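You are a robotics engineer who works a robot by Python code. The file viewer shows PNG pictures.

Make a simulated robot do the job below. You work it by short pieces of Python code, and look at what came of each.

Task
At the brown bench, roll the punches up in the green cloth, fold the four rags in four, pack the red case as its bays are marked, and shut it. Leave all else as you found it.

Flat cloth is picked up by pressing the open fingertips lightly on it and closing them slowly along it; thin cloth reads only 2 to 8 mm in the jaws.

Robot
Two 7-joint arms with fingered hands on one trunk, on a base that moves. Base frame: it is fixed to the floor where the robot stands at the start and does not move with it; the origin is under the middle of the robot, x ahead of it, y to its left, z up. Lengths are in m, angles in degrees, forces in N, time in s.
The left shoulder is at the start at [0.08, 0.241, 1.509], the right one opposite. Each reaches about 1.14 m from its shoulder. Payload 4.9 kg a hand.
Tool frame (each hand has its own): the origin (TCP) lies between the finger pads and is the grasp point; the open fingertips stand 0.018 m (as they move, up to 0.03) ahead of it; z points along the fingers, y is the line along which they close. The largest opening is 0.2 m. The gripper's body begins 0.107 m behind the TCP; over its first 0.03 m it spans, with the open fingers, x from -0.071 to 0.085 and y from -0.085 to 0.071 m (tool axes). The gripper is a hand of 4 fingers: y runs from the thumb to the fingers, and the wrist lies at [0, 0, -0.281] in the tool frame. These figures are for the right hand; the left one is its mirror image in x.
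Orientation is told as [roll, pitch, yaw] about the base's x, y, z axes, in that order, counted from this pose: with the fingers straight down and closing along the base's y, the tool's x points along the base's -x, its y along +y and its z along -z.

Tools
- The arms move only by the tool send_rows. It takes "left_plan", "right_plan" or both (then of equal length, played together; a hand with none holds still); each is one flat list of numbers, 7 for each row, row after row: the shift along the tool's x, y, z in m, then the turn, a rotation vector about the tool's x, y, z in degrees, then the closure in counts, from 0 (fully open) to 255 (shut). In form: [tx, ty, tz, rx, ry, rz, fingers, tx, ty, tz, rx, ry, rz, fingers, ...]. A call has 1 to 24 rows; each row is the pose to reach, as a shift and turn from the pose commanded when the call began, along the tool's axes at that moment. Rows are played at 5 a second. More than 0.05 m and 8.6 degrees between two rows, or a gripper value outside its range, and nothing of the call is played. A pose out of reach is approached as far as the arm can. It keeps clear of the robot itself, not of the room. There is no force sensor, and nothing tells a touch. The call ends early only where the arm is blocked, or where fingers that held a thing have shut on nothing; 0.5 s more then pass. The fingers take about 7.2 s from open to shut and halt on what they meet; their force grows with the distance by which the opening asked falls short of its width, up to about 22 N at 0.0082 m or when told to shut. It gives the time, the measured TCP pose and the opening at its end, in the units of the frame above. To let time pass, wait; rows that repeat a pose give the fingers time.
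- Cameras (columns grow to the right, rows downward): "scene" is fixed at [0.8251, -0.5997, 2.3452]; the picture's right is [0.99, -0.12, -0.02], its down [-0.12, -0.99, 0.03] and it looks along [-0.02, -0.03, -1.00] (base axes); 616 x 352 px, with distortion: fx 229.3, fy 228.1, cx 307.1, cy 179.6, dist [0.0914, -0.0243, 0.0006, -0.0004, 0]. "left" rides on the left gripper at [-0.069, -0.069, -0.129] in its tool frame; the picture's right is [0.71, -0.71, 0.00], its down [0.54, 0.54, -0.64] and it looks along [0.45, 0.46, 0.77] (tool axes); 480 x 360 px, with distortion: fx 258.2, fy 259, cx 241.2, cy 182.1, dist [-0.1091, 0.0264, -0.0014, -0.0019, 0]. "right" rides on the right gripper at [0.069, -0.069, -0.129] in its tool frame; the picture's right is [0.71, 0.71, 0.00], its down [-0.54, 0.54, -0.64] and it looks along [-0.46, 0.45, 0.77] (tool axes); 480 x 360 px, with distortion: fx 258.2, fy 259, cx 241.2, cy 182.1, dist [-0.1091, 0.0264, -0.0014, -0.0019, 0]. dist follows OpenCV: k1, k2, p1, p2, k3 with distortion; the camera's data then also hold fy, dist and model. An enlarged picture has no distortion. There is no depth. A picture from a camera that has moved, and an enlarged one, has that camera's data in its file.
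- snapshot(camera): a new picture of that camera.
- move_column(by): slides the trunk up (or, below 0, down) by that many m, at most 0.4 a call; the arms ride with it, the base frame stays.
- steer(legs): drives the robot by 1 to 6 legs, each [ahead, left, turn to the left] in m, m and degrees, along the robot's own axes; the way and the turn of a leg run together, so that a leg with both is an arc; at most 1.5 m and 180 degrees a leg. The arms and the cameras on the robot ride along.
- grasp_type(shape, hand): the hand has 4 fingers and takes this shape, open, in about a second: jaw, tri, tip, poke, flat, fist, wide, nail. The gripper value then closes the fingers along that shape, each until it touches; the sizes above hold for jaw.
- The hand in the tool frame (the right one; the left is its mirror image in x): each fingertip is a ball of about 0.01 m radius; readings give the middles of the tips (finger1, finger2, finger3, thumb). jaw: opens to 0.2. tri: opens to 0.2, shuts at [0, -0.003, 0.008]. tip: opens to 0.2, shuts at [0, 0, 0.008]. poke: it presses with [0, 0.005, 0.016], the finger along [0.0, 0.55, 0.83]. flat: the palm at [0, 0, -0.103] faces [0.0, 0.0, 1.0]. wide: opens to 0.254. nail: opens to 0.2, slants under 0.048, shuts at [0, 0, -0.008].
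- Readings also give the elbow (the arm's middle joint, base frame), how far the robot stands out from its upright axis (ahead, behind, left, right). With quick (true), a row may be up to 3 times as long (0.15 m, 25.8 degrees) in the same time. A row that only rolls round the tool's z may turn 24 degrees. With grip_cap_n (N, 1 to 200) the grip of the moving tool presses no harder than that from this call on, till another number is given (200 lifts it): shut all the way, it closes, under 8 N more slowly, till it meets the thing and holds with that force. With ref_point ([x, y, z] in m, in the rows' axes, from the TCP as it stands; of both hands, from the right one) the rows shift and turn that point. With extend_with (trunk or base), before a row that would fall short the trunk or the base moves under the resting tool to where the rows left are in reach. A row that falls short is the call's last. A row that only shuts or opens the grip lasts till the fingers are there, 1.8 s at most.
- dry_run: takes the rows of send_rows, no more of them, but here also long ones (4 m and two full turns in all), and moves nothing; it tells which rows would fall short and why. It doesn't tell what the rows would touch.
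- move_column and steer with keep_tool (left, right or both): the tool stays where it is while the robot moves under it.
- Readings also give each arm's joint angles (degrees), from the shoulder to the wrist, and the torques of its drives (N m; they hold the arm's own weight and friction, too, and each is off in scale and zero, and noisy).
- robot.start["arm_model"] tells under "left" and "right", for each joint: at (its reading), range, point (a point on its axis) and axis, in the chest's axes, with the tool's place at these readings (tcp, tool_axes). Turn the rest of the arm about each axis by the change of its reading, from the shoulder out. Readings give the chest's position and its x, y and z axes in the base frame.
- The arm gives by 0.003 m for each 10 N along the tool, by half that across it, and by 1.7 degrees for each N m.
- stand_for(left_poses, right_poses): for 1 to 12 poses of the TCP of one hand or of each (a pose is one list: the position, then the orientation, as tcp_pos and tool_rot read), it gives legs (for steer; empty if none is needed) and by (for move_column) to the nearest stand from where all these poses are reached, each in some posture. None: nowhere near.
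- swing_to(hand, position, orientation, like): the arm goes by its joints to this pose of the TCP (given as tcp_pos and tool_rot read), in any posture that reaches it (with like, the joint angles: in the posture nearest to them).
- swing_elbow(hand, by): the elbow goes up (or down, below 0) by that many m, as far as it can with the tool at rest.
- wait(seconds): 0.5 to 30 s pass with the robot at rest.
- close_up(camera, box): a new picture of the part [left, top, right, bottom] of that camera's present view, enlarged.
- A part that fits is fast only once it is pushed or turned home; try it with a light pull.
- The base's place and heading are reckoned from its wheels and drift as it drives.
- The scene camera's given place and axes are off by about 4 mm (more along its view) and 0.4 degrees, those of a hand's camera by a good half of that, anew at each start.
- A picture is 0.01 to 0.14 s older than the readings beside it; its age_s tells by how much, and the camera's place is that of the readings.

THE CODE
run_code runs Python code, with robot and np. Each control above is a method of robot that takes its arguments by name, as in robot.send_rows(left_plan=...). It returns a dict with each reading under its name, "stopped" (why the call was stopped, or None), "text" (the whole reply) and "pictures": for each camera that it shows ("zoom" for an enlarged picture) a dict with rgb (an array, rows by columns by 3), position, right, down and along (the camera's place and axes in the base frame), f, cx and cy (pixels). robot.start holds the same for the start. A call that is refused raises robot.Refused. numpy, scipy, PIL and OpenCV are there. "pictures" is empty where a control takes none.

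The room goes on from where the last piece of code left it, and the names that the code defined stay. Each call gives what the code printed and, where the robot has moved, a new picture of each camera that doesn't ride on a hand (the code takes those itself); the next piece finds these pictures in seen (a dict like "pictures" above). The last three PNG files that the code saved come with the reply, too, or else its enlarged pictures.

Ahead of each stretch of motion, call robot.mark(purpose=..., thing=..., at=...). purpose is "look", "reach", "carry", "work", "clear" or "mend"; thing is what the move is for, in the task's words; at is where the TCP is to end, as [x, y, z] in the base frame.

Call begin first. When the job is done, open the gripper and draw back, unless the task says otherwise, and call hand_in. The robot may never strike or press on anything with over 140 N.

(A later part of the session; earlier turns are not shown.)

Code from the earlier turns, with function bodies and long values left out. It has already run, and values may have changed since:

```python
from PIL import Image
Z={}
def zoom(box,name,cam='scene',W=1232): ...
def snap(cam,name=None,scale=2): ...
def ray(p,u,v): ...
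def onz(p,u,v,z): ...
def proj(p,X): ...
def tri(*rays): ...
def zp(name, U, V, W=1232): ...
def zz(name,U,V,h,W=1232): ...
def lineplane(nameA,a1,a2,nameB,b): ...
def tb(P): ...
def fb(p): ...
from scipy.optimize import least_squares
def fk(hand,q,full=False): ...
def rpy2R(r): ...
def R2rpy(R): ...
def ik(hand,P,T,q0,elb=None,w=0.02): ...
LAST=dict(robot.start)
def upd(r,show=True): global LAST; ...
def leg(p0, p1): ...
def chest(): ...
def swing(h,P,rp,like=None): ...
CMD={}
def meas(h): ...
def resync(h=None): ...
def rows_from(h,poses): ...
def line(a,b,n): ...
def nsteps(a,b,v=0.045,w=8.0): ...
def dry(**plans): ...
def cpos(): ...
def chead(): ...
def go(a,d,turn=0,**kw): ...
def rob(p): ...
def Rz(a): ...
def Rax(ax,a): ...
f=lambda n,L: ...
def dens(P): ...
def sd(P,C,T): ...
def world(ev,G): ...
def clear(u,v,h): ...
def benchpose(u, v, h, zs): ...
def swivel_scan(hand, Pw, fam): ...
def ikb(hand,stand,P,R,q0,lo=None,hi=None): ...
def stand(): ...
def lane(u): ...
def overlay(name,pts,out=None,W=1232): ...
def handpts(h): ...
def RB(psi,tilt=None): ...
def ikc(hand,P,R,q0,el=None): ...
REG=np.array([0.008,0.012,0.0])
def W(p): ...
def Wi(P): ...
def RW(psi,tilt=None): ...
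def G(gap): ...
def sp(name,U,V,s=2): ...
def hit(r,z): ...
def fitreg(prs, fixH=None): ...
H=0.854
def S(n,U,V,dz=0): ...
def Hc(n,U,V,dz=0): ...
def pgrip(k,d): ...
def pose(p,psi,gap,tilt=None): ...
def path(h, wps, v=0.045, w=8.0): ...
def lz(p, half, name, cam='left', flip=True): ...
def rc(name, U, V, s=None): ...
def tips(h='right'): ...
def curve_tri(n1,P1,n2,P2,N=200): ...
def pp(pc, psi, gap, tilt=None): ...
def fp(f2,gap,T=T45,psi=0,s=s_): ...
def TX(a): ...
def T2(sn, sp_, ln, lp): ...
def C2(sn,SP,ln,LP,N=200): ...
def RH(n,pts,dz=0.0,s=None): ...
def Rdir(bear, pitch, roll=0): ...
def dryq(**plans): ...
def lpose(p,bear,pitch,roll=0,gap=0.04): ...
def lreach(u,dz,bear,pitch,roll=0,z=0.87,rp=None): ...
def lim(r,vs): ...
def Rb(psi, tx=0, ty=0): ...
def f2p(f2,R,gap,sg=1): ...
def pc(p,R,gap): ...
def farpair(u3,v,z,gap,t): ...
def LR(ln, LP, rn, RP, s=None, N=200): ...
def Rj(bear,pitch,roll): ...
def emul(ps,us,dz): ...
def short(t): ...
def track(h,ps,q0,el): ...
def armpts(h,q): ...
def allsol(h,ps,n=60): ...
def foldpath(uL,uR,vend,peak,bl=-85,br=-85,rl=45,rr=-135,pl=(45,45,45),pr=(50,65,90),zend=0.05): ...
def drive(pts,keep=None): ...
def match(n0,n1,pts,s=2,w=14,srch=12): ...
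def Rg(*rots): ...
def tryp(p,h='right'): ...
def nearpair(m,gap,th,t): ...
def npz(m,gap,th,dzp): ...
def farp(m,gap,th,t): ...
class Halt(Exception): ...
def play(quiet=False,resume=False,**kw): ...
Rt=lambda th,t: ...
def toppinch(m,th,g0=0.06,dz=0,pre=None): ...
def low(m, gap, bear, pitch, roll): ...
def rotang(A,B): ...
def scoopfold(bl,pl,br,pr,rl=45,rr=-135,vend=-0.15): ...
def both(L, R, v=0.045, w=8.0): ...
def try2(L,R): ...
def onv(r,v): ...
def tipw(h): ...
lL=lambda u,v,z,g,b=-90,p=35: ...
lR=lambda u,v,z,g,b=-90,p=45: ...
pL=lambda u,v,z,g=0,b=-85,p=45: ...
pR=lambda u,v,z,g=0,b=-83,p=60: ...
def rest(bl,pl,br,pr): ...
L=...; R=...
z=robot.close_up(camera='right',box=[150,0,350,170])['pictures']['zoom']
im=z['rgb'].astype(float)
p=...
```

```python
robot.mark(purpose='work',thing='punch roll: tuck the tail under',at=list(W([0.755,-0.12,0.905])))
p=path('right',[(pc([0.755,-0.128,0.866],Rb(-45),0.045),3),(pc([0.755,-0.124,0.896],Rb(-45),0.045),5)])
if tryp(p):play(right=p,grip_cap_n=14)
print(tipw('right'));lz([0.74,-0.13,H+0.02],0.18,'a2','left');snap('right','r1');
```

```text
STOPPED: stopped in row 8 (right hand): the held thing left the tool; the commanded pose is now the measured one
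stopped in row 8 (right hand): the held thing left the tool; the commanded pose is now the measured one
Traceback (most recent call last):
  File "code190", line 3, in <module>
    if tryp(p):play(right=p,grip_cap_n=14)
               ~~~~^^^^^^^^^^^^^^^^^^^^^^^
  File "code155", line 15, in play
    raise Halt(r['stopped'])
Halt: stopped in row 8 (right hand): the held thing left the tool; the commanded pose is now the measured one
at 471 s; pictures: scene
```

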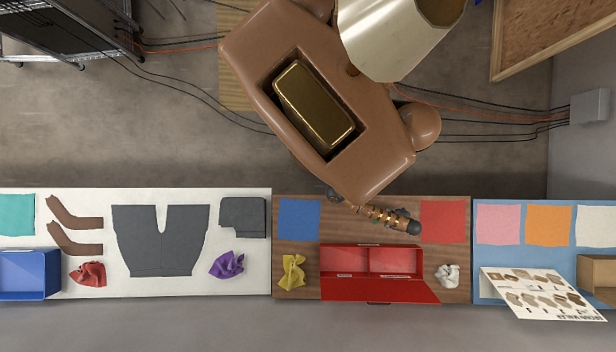

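```python
print(tipw('right'),LAST['right_finger_gap'],CMD['right'][2]);lz([0.74,-0.13,H+0.02],0.18,'a2','left');snap('right','r1');lz([0.74,-0.12,H],0.2,'a1','scene');
```

```text
[[ 0.7333 -0.1026  0.0408]
 [ 0.7773 -0.1031  0.0414]
 [ 0.7784 -0.147   0.0411]
 [ 0.7327 -0.1474  0.0412]] 0.045 197.625
at 471 s; pictures: z_a2.png, s_r1.png, z_a1.png
```

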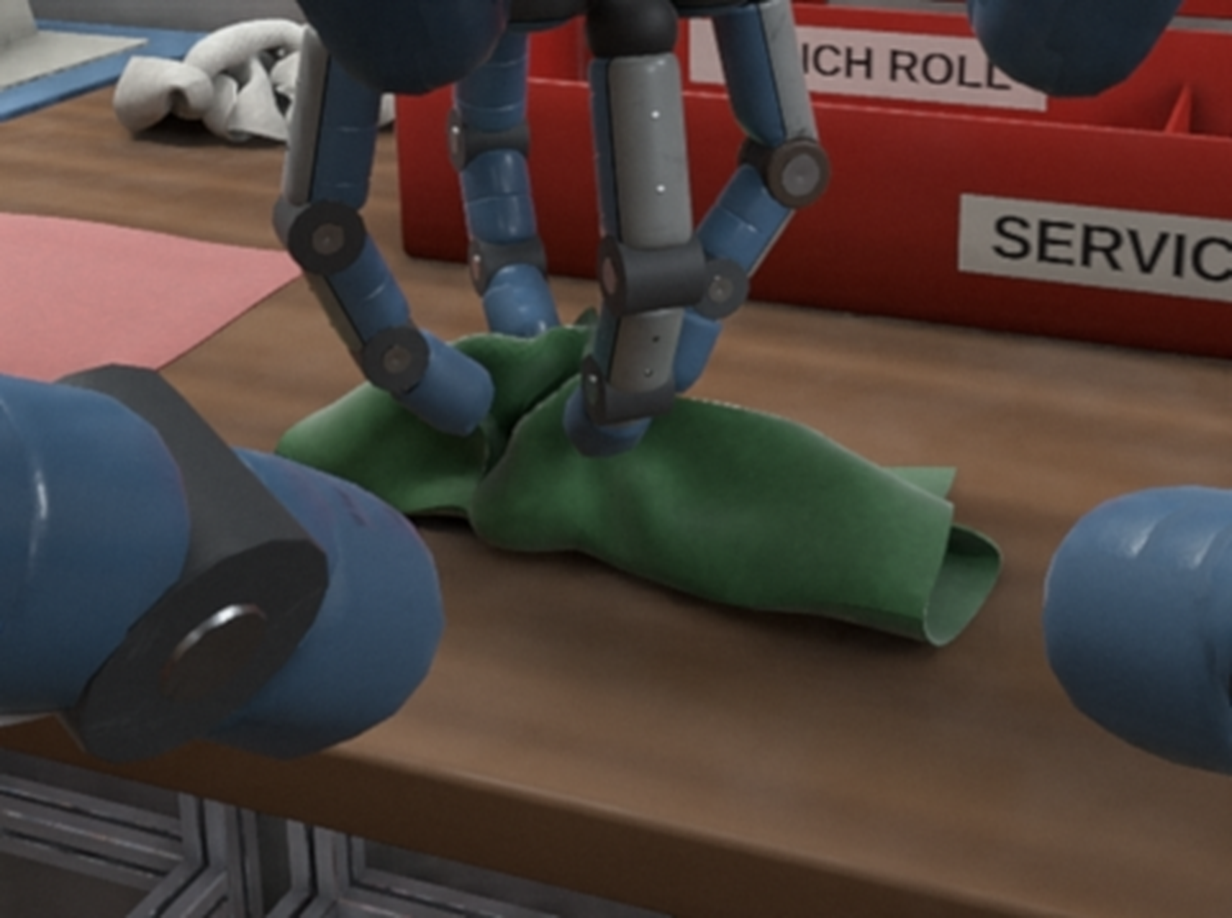

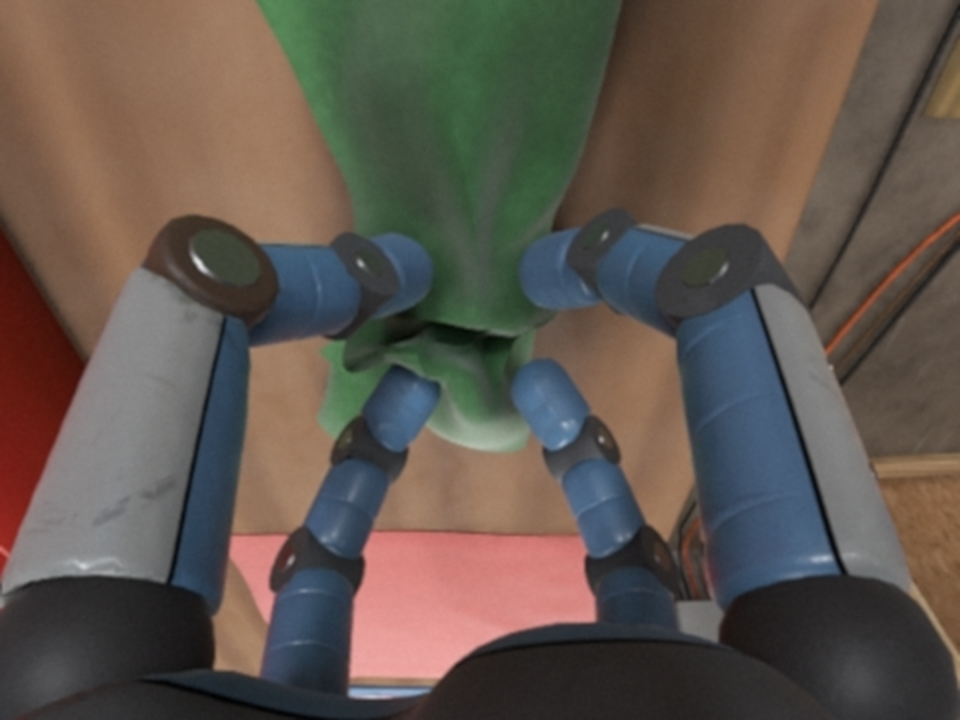

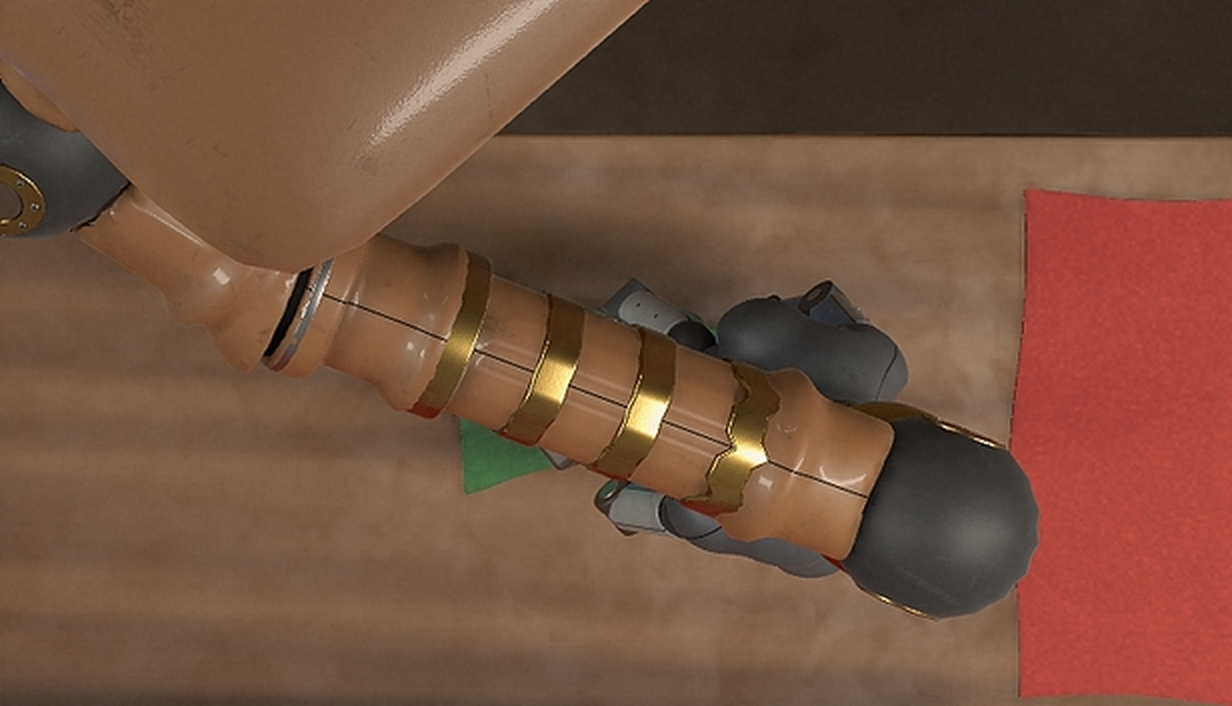

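```python
robot.mark(purpose='mend',thing='punch roll: smooth the pucker',at=list(W([0.755,-0.12,0.875])))
p=path('right',[(pc([0.755,-0.126,0.881],Rb(-45),0.048),3),(pc([0.755,-0.128,0.871],Rb(-45),0.072),5),(farp([0.755,-0.161,0.8645],0.09,0,0),4),(farp([0.755,-0.168,0.8635],0.125,0,0),7),(farp([0.755,-0.172,H+0.06],0.13,0,0),3)])
if tryp(p):play(right=p,resume=True)
lz([0.74,-0.13,H+0.02],0.18,'a2','left');snap('right','r1');lz([0.74,-0.12,H],0.2,'a1','scene');
```

```text
right t 476.4 tcp [ 0.7552 -0.1192  0.9228] err [0.2 0.1 0.8] gap 0.129 q [-3.8, -44.8, 75.9, 113.2, 43.3, -96.9, -63.2]
at 476 s; pictures: scene, z_a2.png, s_r1.png, z_a1.png
```

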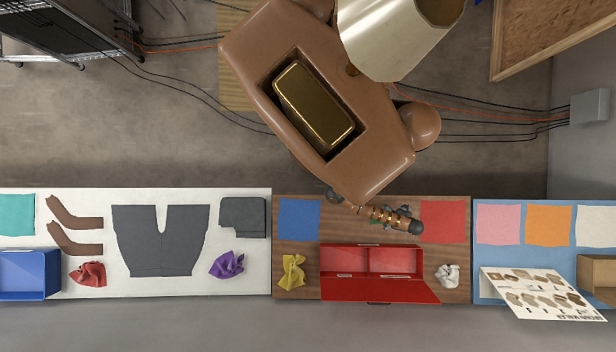

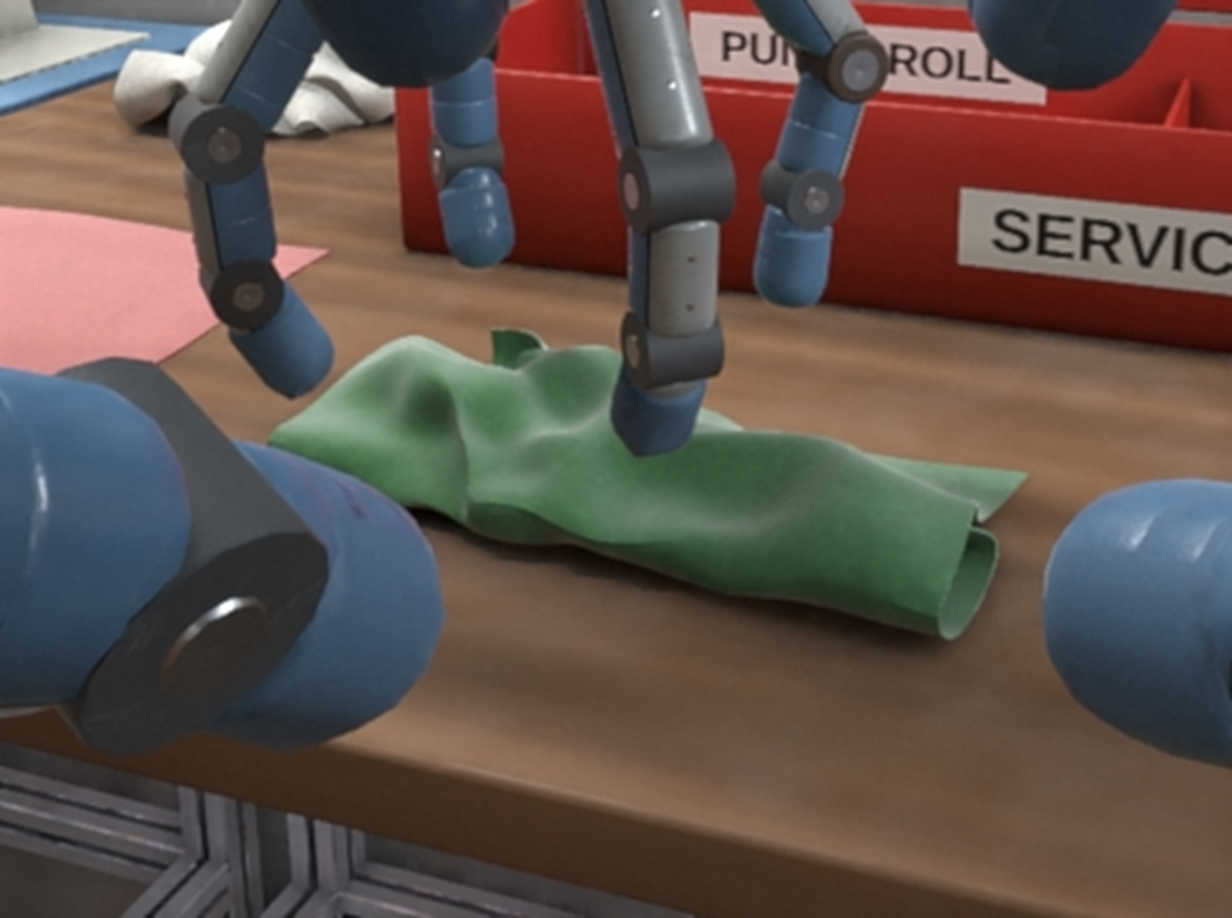

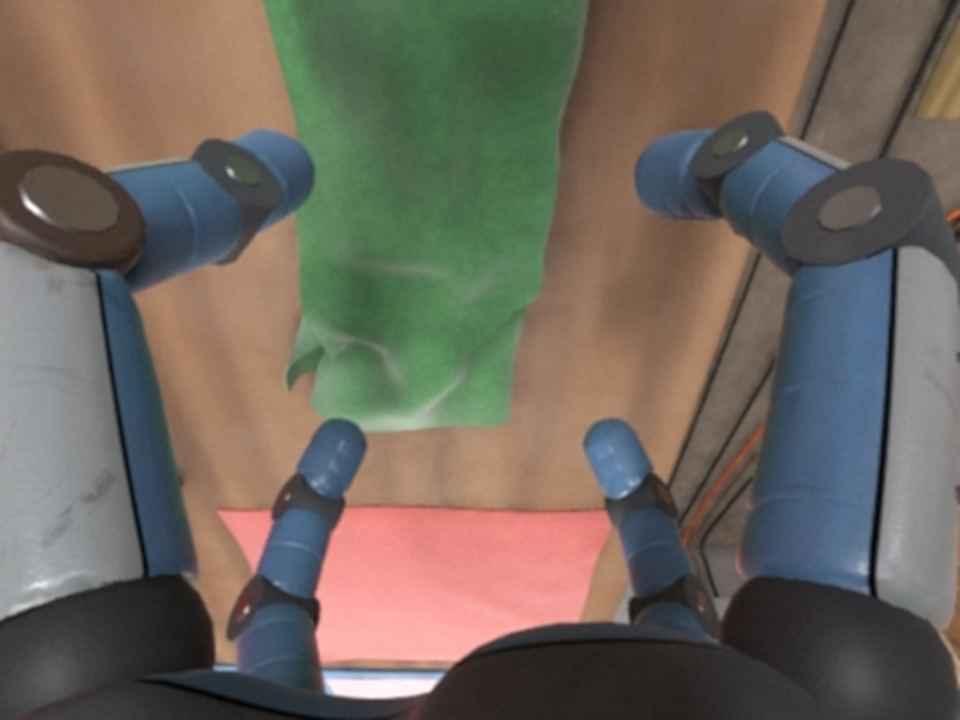

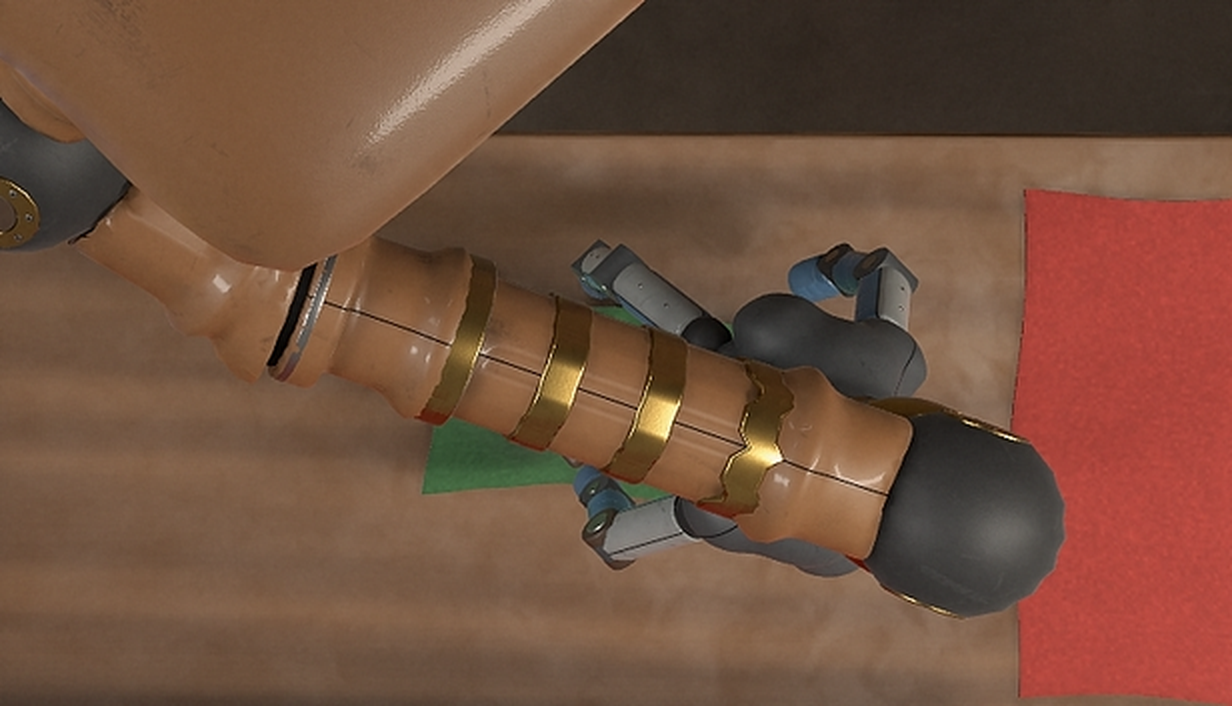

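```python
RH('r1',[(508,424,0.005),(400,430,0.03),(315,410,0.005),(288,388,0.015),(540,297,0.005),(565,100,0.01),(298,200,0.003)],s=2)
def ragpath(u0,u1,vend=-0.165,zp=0.10):
    uL,uR=u0+0.02,u1-0.02
    L=[lL(uL+0.012,0.06,-0.035,0.08,-88),lL(uL+0.012,0.012,-0.039,0.08),lL(uL,0.008,0.0125,0.0),pL(uL,0.075,0.02,0,-88,35),pL(uL,0.02,0.095,0,-88,35),pL(uL,-0.045,0.125,0,-88,33),pL(uL,-0.12,0.10,0,-88,38),pL(uL,vend,0.038,0,-88,47),pL(uL,vend-0.01,0.08,0.04,-88,42)]
    R=[lR(uR-0.02,0.055,-0.034,0.095,-85),lR(uR-0.02,0.013,-0.034,0.095),lR(uR,0.005,0.0125,0.0),pR(uR,0.075,0.02,0,-88,52),pR(uR,0.02,0.095,0,-85,70),pR(uR,-0.045,0.125,0,-85,80),pR(uR,-0.12,0.10,0,-85,88),pR(uR,vend,0.025,0,-87,95),pR(uR,vend-0.01,0.08,0.04,-87,95)]
    return L,R
for us in (0.60,0.63,0.66,0.69,0.72):
    L,R=ragpath(0.942,1.211)
    Lf=[L[0]];Rf=[R[0]]
    for i in range(1,len(L)):Lf+=line(L[i-1],L[i],2);Rf+=line(R[i-1],R[i],2)
    print(us,lane(us).round(3),short(dryq(left=emul(Lf,us,0),right=emul(Rf,us,0))))
```

```text
(508, 424, 0.005) [ 0.8577 -0.1053]
(400, 430, 0.03) [ 0.8356 -0.158 ]
(315, 410, 0.005) [ 0.8474 -0.2077]
(288, 388, 0.015) [ 0.8226 -0.2132]
(540, 297, 0.005) [ 0.7778 -0.0936]
(565, 100, 0.01) [ 0.696  -0.0907]
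(298, 200, 0.003) [ 0.7337 -0.1915]
0.6 [ 0.6    0.407 43.108] ['left hand would fall short: row 5, 9, 10, 11, 12, 14, 15 (row 5: the arm would meet the other arm; short by 0.01 m and 0.0 degrees; another posture of']
0.63 [ 0.63   0.406 43.149] ['left hand would fall short: row 9, 10, 11 (row 9: the arm would meet the other arm; short by 0.017 m and 0.0 degrees; another posture of the arm reach']
0.66 [ 0.66   0.405 43.18 ] ['left hand would fall short: row 9, 10, 11 (row 9: the arm would meet the other arm; short by 0.006 m and 0.0 degrees; another posture of the arm reach']
0.69 [ 0.69   0.403 43.19 ] ['left hand would fall short: row 10, 11 (row 10: the arm would meet the other arm; short by 0.025 m and 1.0 degrees; another posture of the arm reaches']
0.72 [ 0.72   0.402 43.2  ] ['left hand would fall short: row 11 (row 11: the arm would meet the other arm; short by 0.034 m and 1.0 degrees; another posture of the arm reaches the']
at 476 s; pictures: scene
```

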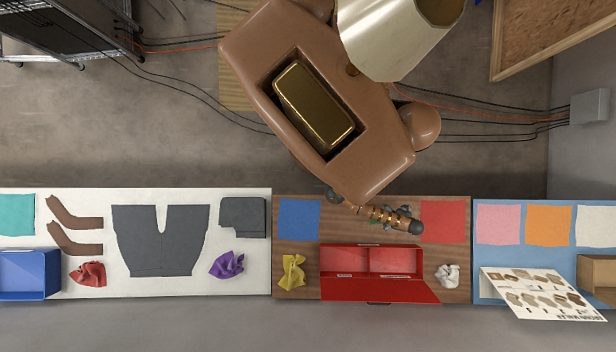

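```python
def ragpath(u0,u1,vend=-0.165,zp=0.10,plp=28,prp=85):
    uL,uR=u0+0.02,u1-0.02
    L=[lL(uL+0.012,0.06,-0.035,0.08,-88),lL(uL+0.012,0.012,-0.039,0.08),lL(uL,0.008,0.0125,0.0),pL(uL,0.075,0.02,0,-88,33),pL(uL,0.03,zp*0.8,0,-88,plp),pL(uL,-0.045,zp,0,-88,plp),pL(uL,-0.12,zp*0.82,0,-88,36),pL(uL,vend,0.038,0,-88,47),pL(uL,vend-0.01,0.08,0.04,-88,42)]
    R=[lR(uR-0.02,0.055,-0.034,0.095,-85),lR(uR-0.02,0.013,-0.034,0.095),lR(uR,0.005,0.0125,0.0),pR(uR,0.075,0.02,0,-88,58),pR(uR,0.03,zp*0.8,0,-85,prp-8),pR(uR,-0.045,zp,0,-85,prp),pR(uR,-0.12,zp*0.82,0,-85,90),pR(uR,vend,0.025,0,-87,95),pR(uR,vend-0.01,0.08,0.04,-87,95)]
    return L,R
def fine(L,R,n=2):
    Lf=[L[0]];Rf=[R[0]]
    for i in range(1,len(L)):Lf+=line(L[i-1],L[i],n);Rf+=line(R[i-1],R[i],n)
    return Lf,Rf
for us in (0.63,0.66,0.69):
  for zp_,plp,prp in((0.10,28,85),(0.11,25,80),(0.09,32,80)):
    Lf,Rf=fine(*ragpath(0.942,1.211,zp=zp_,plp=plp,prp=prp))
    print(us,zp_,plp,prp,short(dryq(left=emul(Lf,us,0),right=emul(Rf,us,0))))
```

```text
0.63 0.1 28 85 ['left hand would fall short: row 11 (row 11: the arm would meet the other arm; short by 0.022 m and 0.0 degrees; another posture of the arm reaches the']
0.63 0.11 25 80 ['left hand would fall short: row 11, 15 (row 11: the arm would meet the other arm; short by 0.026 m and 0.0 degrees; another posture of the arm reaches']
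0.63 0.09 32 80 ['left hand would fall short: row 15, 16 (row 15: the arm would meet the other arm; short by 0.022 m and 4.0 degrees; another posture of the arm reaches']
0.66 0.1 28 85 ['every row is in reach']
0.66 0.11 25 80 ['left hand would fall short: row 12 (row 12: the arm would meet the other arm; short by 0.022 m and 3.0 degrees; another posture of the arm reaches the']
0.66 0.09 32 80 ['left hand would fall short: row 14, 15, 16 (row 14: the arm would meet the other arm; short by 0.005 m and 1.0 degrees; another posture of the arm rea']
0.69 0.1 28 85 ['every row is in reach']
0.69 0.11 25 80 ['every row is in reach']
0.69 0.09 32 80 ['every row is in reach']
at 476 s; pictures: scene
```

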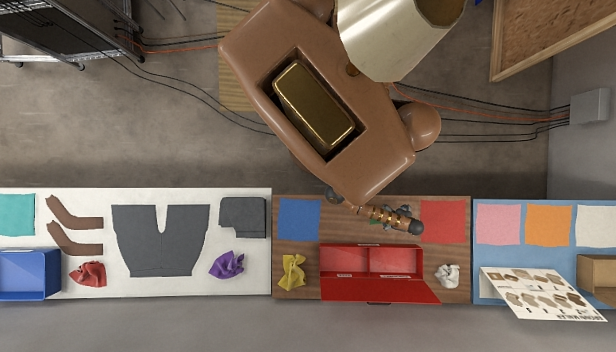

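```python
lz([1.075,-0.16,H],0.26,'red0','scene')
robot.mark(purpose='reach',thing='red rag',at=list(W([1.10,-0.13,H+0.068])))
drive([lane(0.69)])
snap('left','l1');snap('right','r1');print(Wi(CMD['right'][0]),Wi(CMD['left'][0]))
```

```text
[[0.248, -0.251, 1.168]] 2.8 stand [ 0.6959  0.3977 43.1801] [0.0711 0.069  0.0691] None
[ 1.1242 -0.1331  0.9218] [0.9603 0.1473 1.0505]
at 479 s; pictures: scene, z_red0.png, s_l1.png, s_r1.png
```

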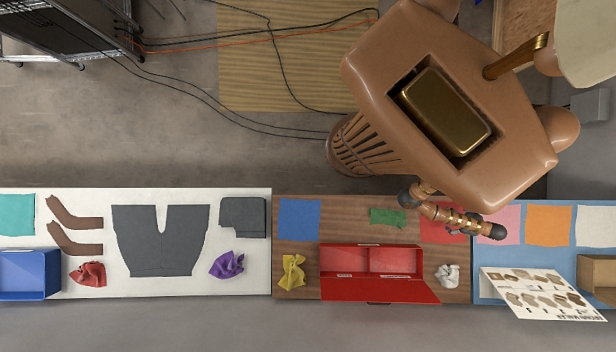

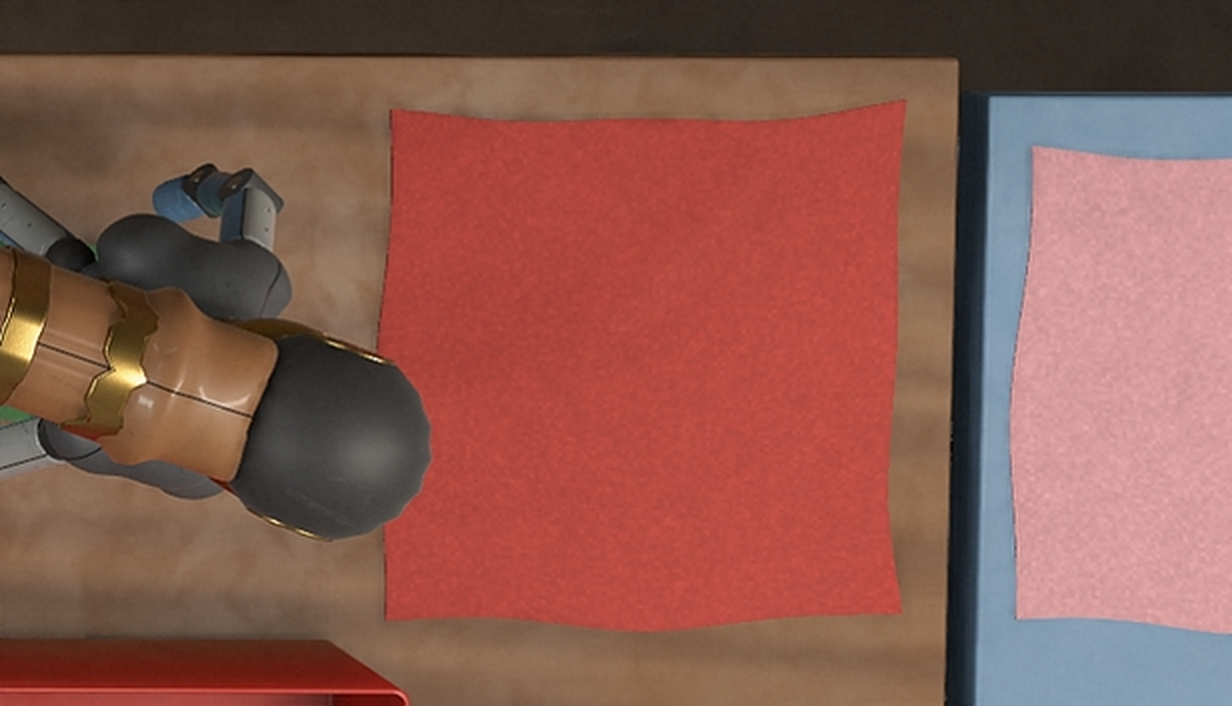

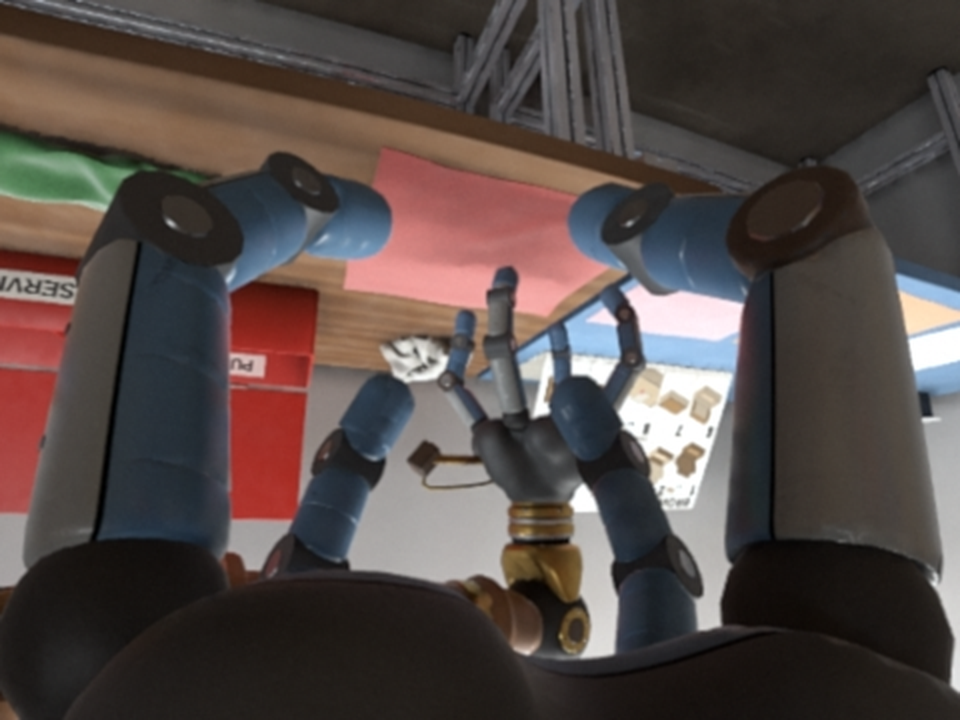

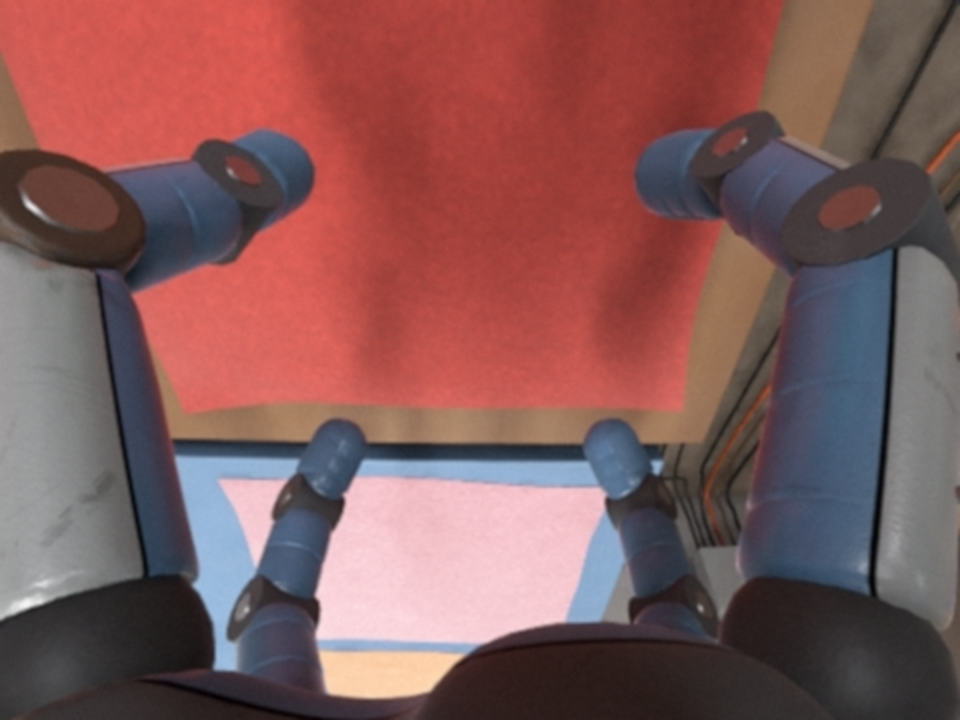

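```python
K=[S('red0',*q,0.001) for q in((391,109),(906,99),(902,613),(386,620))];print(np.round(K,4),S('red0',958,58,0),S('red0',300,56,0))
def rereg(prs):
    # prs: (hand ray, bench point)
    global REG
    def f(x):
        global REG
        REG=np.array(x);out=[]
        for (o,d),p in prs:
            X=W(p)-o;out+=list((X/np.linalg.norm(X)-d)*258)
        return out
    s=least_squares(f,np.array(REG,float));REG=np.array(s.x);print(REG.round(4),np.linalg.norm(s.fun.reshape(-1,3),axis=1).round(1))
rereg([(rc('r1',187,413,2),K[2]),(rc('r1',684,409,2),K[1]),(sp('l1',383,149,2),K[0]),(sp('l1',345,289,2),K[3]),(rc('r1',699,443,2),S('red0',958,58,0))])
RH('r1',[(699,443),(755,310),(870,20)],s=2);print(Wi(CMD['right'][0]))
lz([0.74,-0.14,H],0.15,'a1','scene');
```

```text
[[ 0.9444 -0.0294  0.855 ]
 [ 1.2133 -0.0232  0.855 ]
 [ 1.2175 -0.2962  0.855 ]
 [ 0.9465 -0.3016  0.855 ]] [ 1.2405 -0.0016  0.854 ] [ 0.8967 -0.0016  0.854 ]
[0.0244 0.0025 0.3497] [1.  1.6 1.  1.1 2.6]
(699, 443) [ 1.2398 -0.0053]
(755, 310) [ 1.1473 -0.0046]
(870, 20) [ 1.0289 -0.0022]
[ 1.1177 -0.1337  0.9218]
at 479 s; pictures: z_a1.png
```

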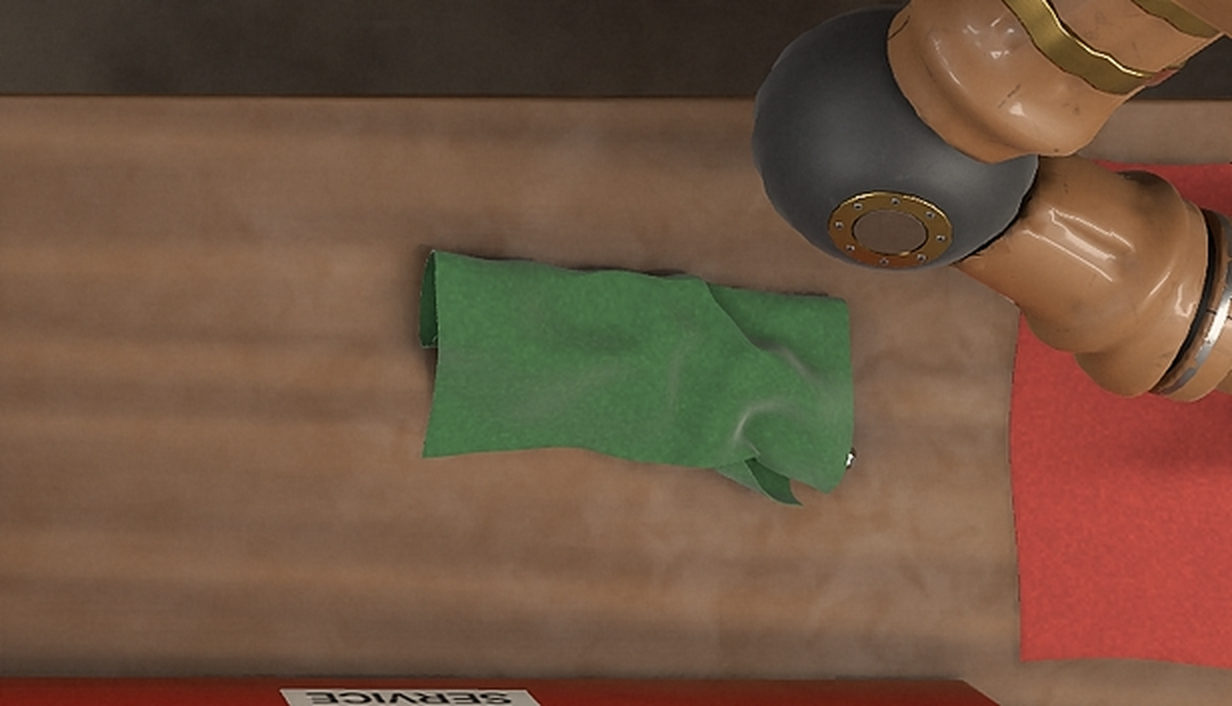

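```python
print(S('a1',850,460,0.008),S('a1',432,251,0.015),S('a1',420,345,0.005),S('a1',424,457,0.003),S('a1',848,298,0.01),S('a1',835,490,0.01),S('a1',802,505,0.01))
z=robot.close_up(camera='scene',box=[360,195,463,254])['pictures']['zoom'];Z['a1']=z
im=z['rgb'];h,w=im.shape[:2];Image.fromarray(im[int(h*0.1):int(h*0.65),int(w*0.05):int(w*0.55)]).resize((1232,775),Image.LANCZOS).save('z_a1c.png')
lz([0.80,-0.14,H],0.09,'a2','left');
```

```text
[ 0.8515 -0.1928  0.862 ] [ 0.6273 -0.081   0.869 ] [ 0.6241 -0.1329  0.859 ] [ 0.6273 -0.1935  0.857 ] [ 0.8483 -0.1059  0.864 ] [ 0.843  -0.2084  0.864 ] [ 0.8257 -0.2165  0.864 ]
at 479 s; pictures: z_a1c.png, z_a2.png
```

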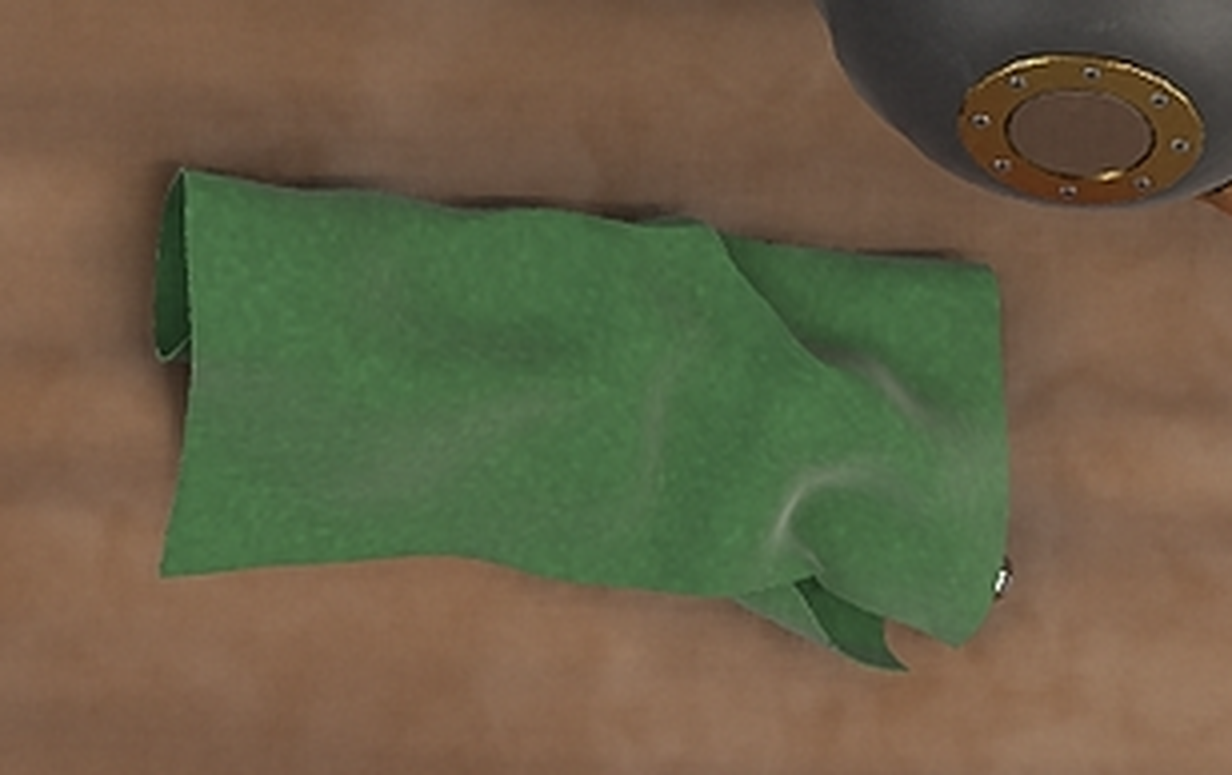

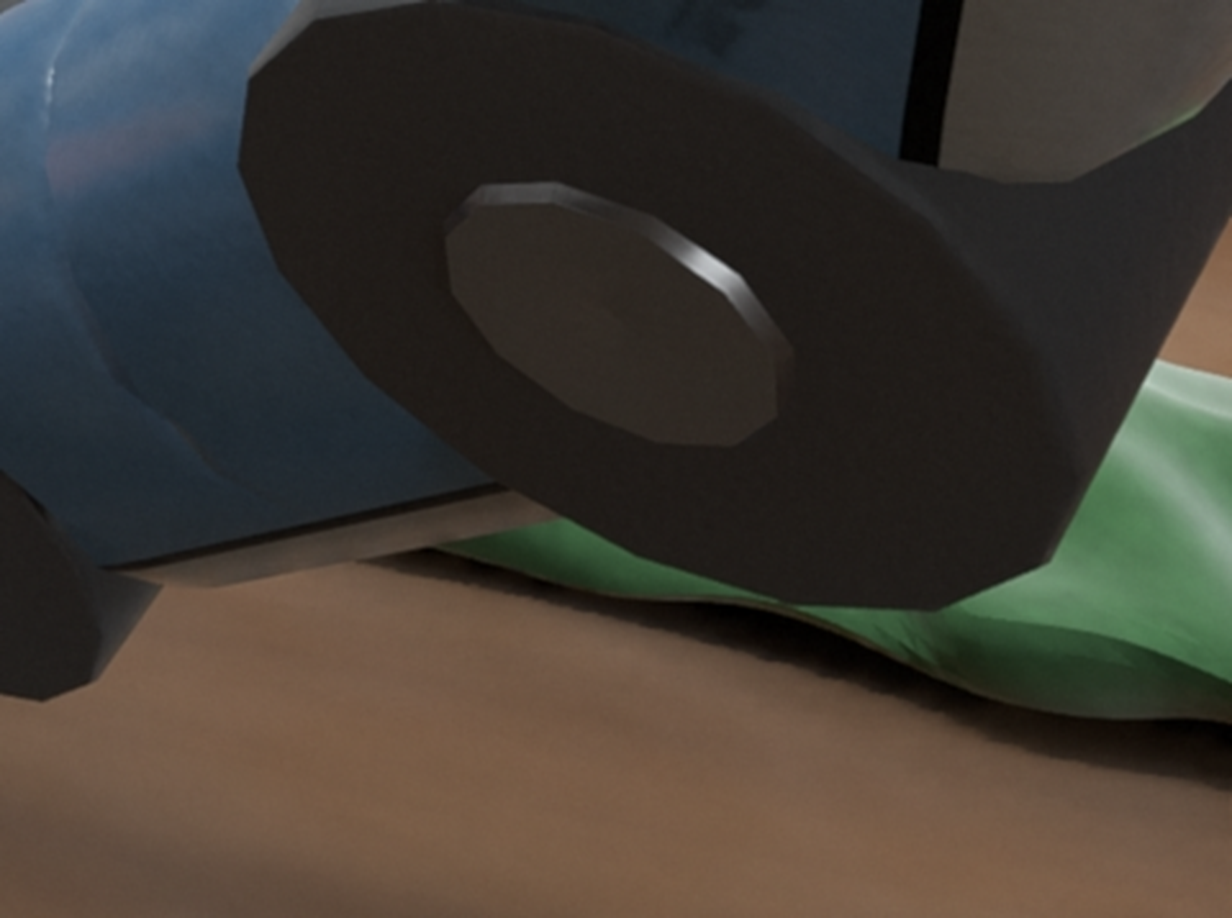

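```python
def campose(h,ps):
    P,R,_=ps;c=np.array([-0.069,-0.069,-0.129] if h=='left' else [0.069,-0.069,-0.129]);d=np.array([0.45,0.46,0.77] if h=='left' else [-0.46,0.45,0.77])
    o=Wi(P+R@c);return (o-[0,0,H]).round(3),(Wi(P+R@c+R@d)-o).round(2)
for b,p_,P in((-135,50,(0.95,-0.06,0.09)),(-150,50,(0.95,-0.09,0.09)),(-120,50,(0.93,-0.02,0.09))):
    t=pL(*P,0.08,b,p_);print(b,campose('left',t),short(dryq(left=path('left',[t])[-24:])))
for roll in(-45,):
  for b in(-180,-170):
    t=pc([0.95,-0.15,H+0.09],Rj(b,55,roll),0.13);pp=path('right',[t]);print(b,len(pp),campose('right',t),short(dryq(right=pp[::2]+[pp[-1]])))
```

```text
-135 (array([1.065, 0.055, 0.132]), array([-0.7 , -0.69, -0.18])) ['every row is in reach']
-150 (array([ 1.091, -0.009,  0.132]), array([-0.86, -0.49, -0.18])) ['left hand would fall short: row 11 (row 11: the arm is stretched; short by 0.012 m and 4.0 degrees; no clear posture reaches the last pose from here; ']
-120 (array([1.011, 0.121, 0.132]), array([-0.5 , -0.85, -0.18])) ['every row is in reach']
-180 23 (array([ 1.109, -0.15 ,  0.146]), array([-0.97,  0.01, -0.26])) ['right hand would fall short: row 9, 10, 11, 12, 13 (row 9: joint 2, 7 at its end (1 is at the shoulder); short by 0.014 m and 15.0 degrees; another po']
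-170 22 (array([ 1.106, -0.122,  0.146]), array([-0.96, -0.16, -0.26])) ['every row is in reach']
at 479 s; pictures: scene
```

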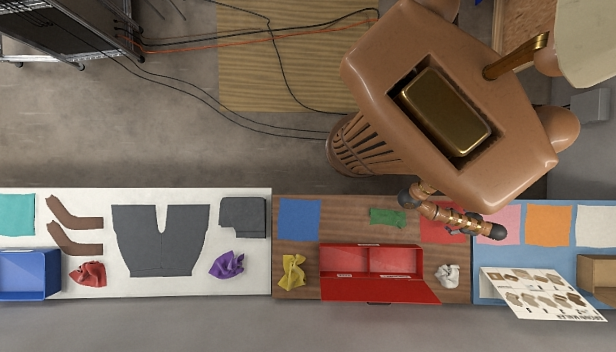

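```python
robot.mark(purpose='look',thing='punch roll: its open end',at=list(W([0.95,-0.07,H+0.075])))
p=path('left',[pL(0.95,-0.07,0.07,0.08,-138,50)])
if tryp(p,'left'):play(left=p)
lz([0.84,-0.155,H+0.012],0.085,'a2','left');snap('left','l1');
```

```text
left t 481.5 tcp [ 0.9519 -0.0679  0.93  ] err [-2.  -1.1 -0.1] gap 0.0798 q [-70.7, 59.0, -78.5, 39.4, 103.4, -63.8, -130.3]
at 481 s; pictures: scene, z_a2.png, s_l1.png
```

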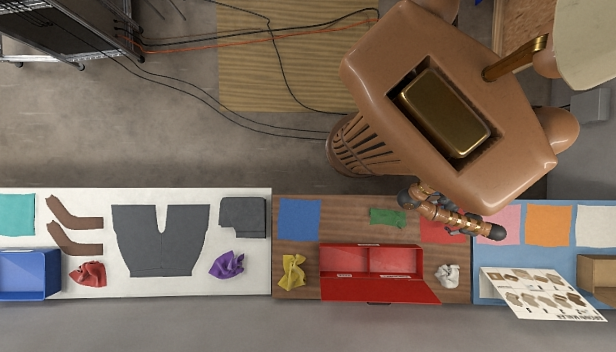

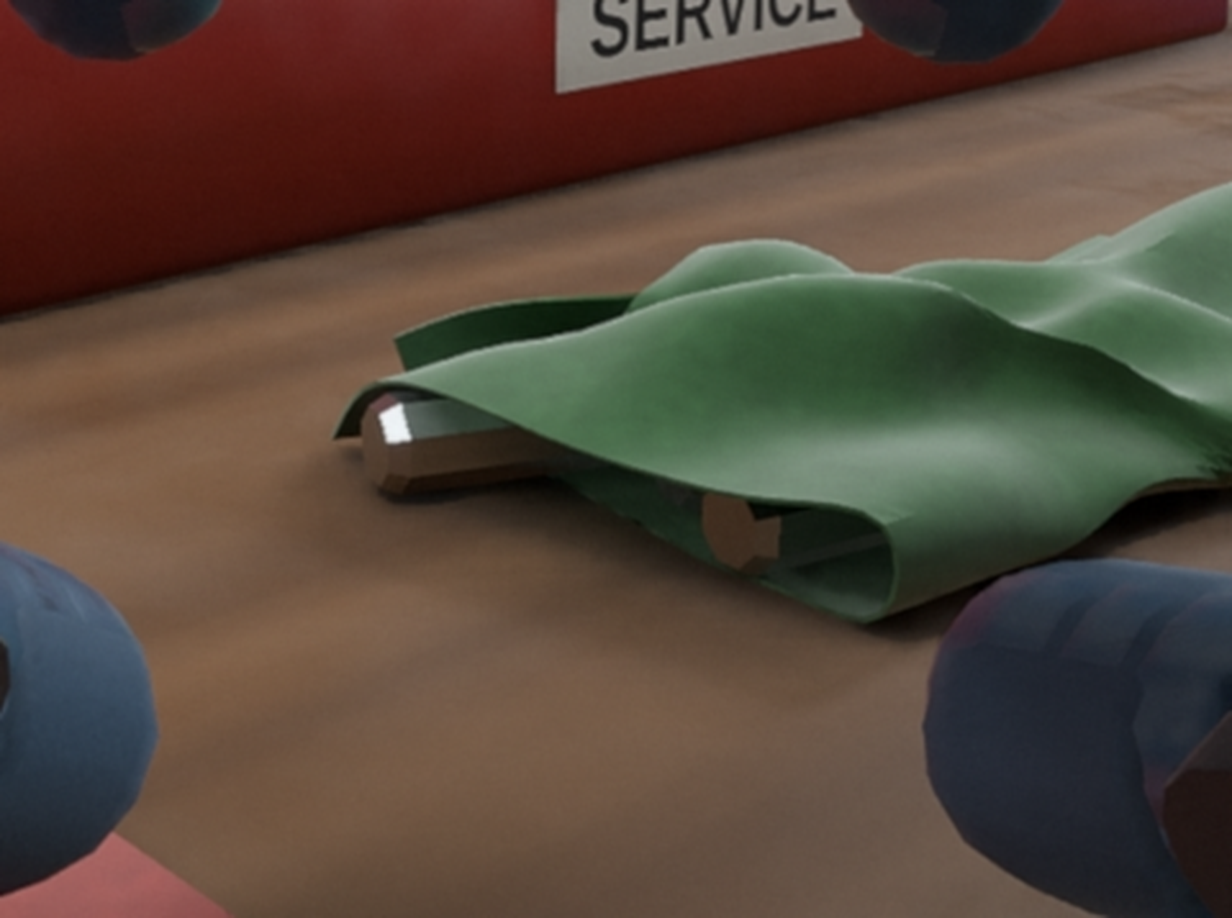

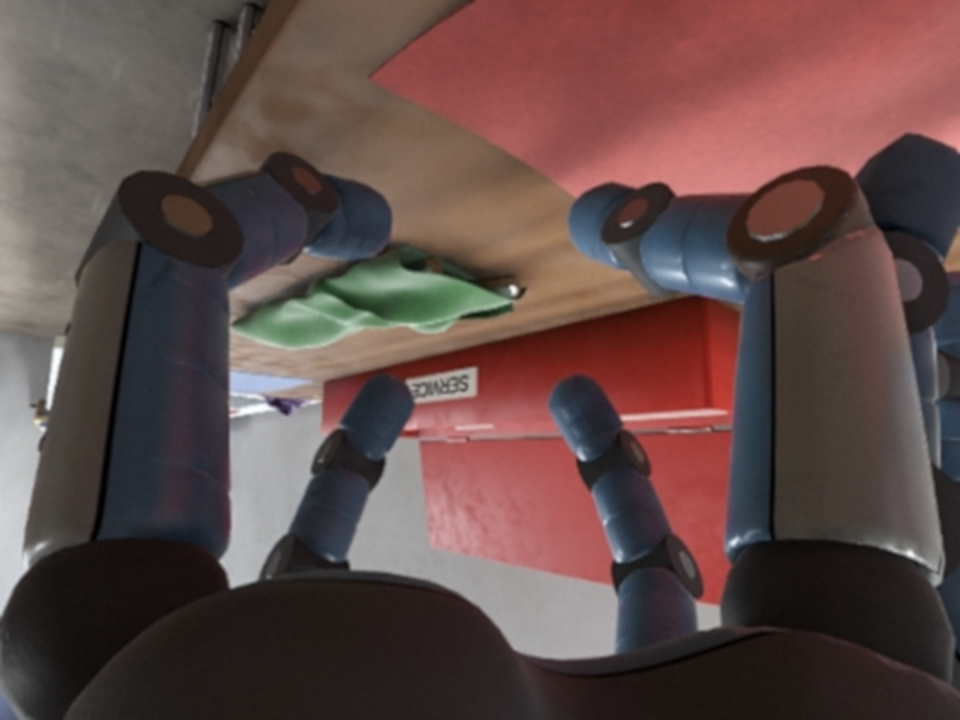

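```python
robot.mark(purpose='mend',thing='punch roll',at=list(W([0.77,-0.125,H+0.068])))
p=path('left',[pL(1.03,0.20,0.21,0.13,-85,62)])
if tryp(p,'left'):play(left=p)
drive([lane(0.35)])
snap('left','l1');snap('right','r1');print(Wi(CMD['right'][0]),Wi(CMD['left'][0]));lz([0.74,-0.14,H],0.3,'a1','scene');
```

```text
left t 484.1 tcp [1.0284 0.2053 1.0718] err [-1.1  1.7  0.7] gap 0.1293 q [-19.0, 67.7, -99.1, 112.3, 62.8, -62.3, -39.0]
[[-0.239, 0.25, -1.02]] 2.8 stand [ 0.3502  0.422  41.8699] [0.076  0.0582 0.0604] None
[ 0.7601 -0.1172  0.9227] [0.6794 0.2233 1.072 ]
at 487 s; pictures: scene, s_l1.png, s_r1.png, z_a1.png
```

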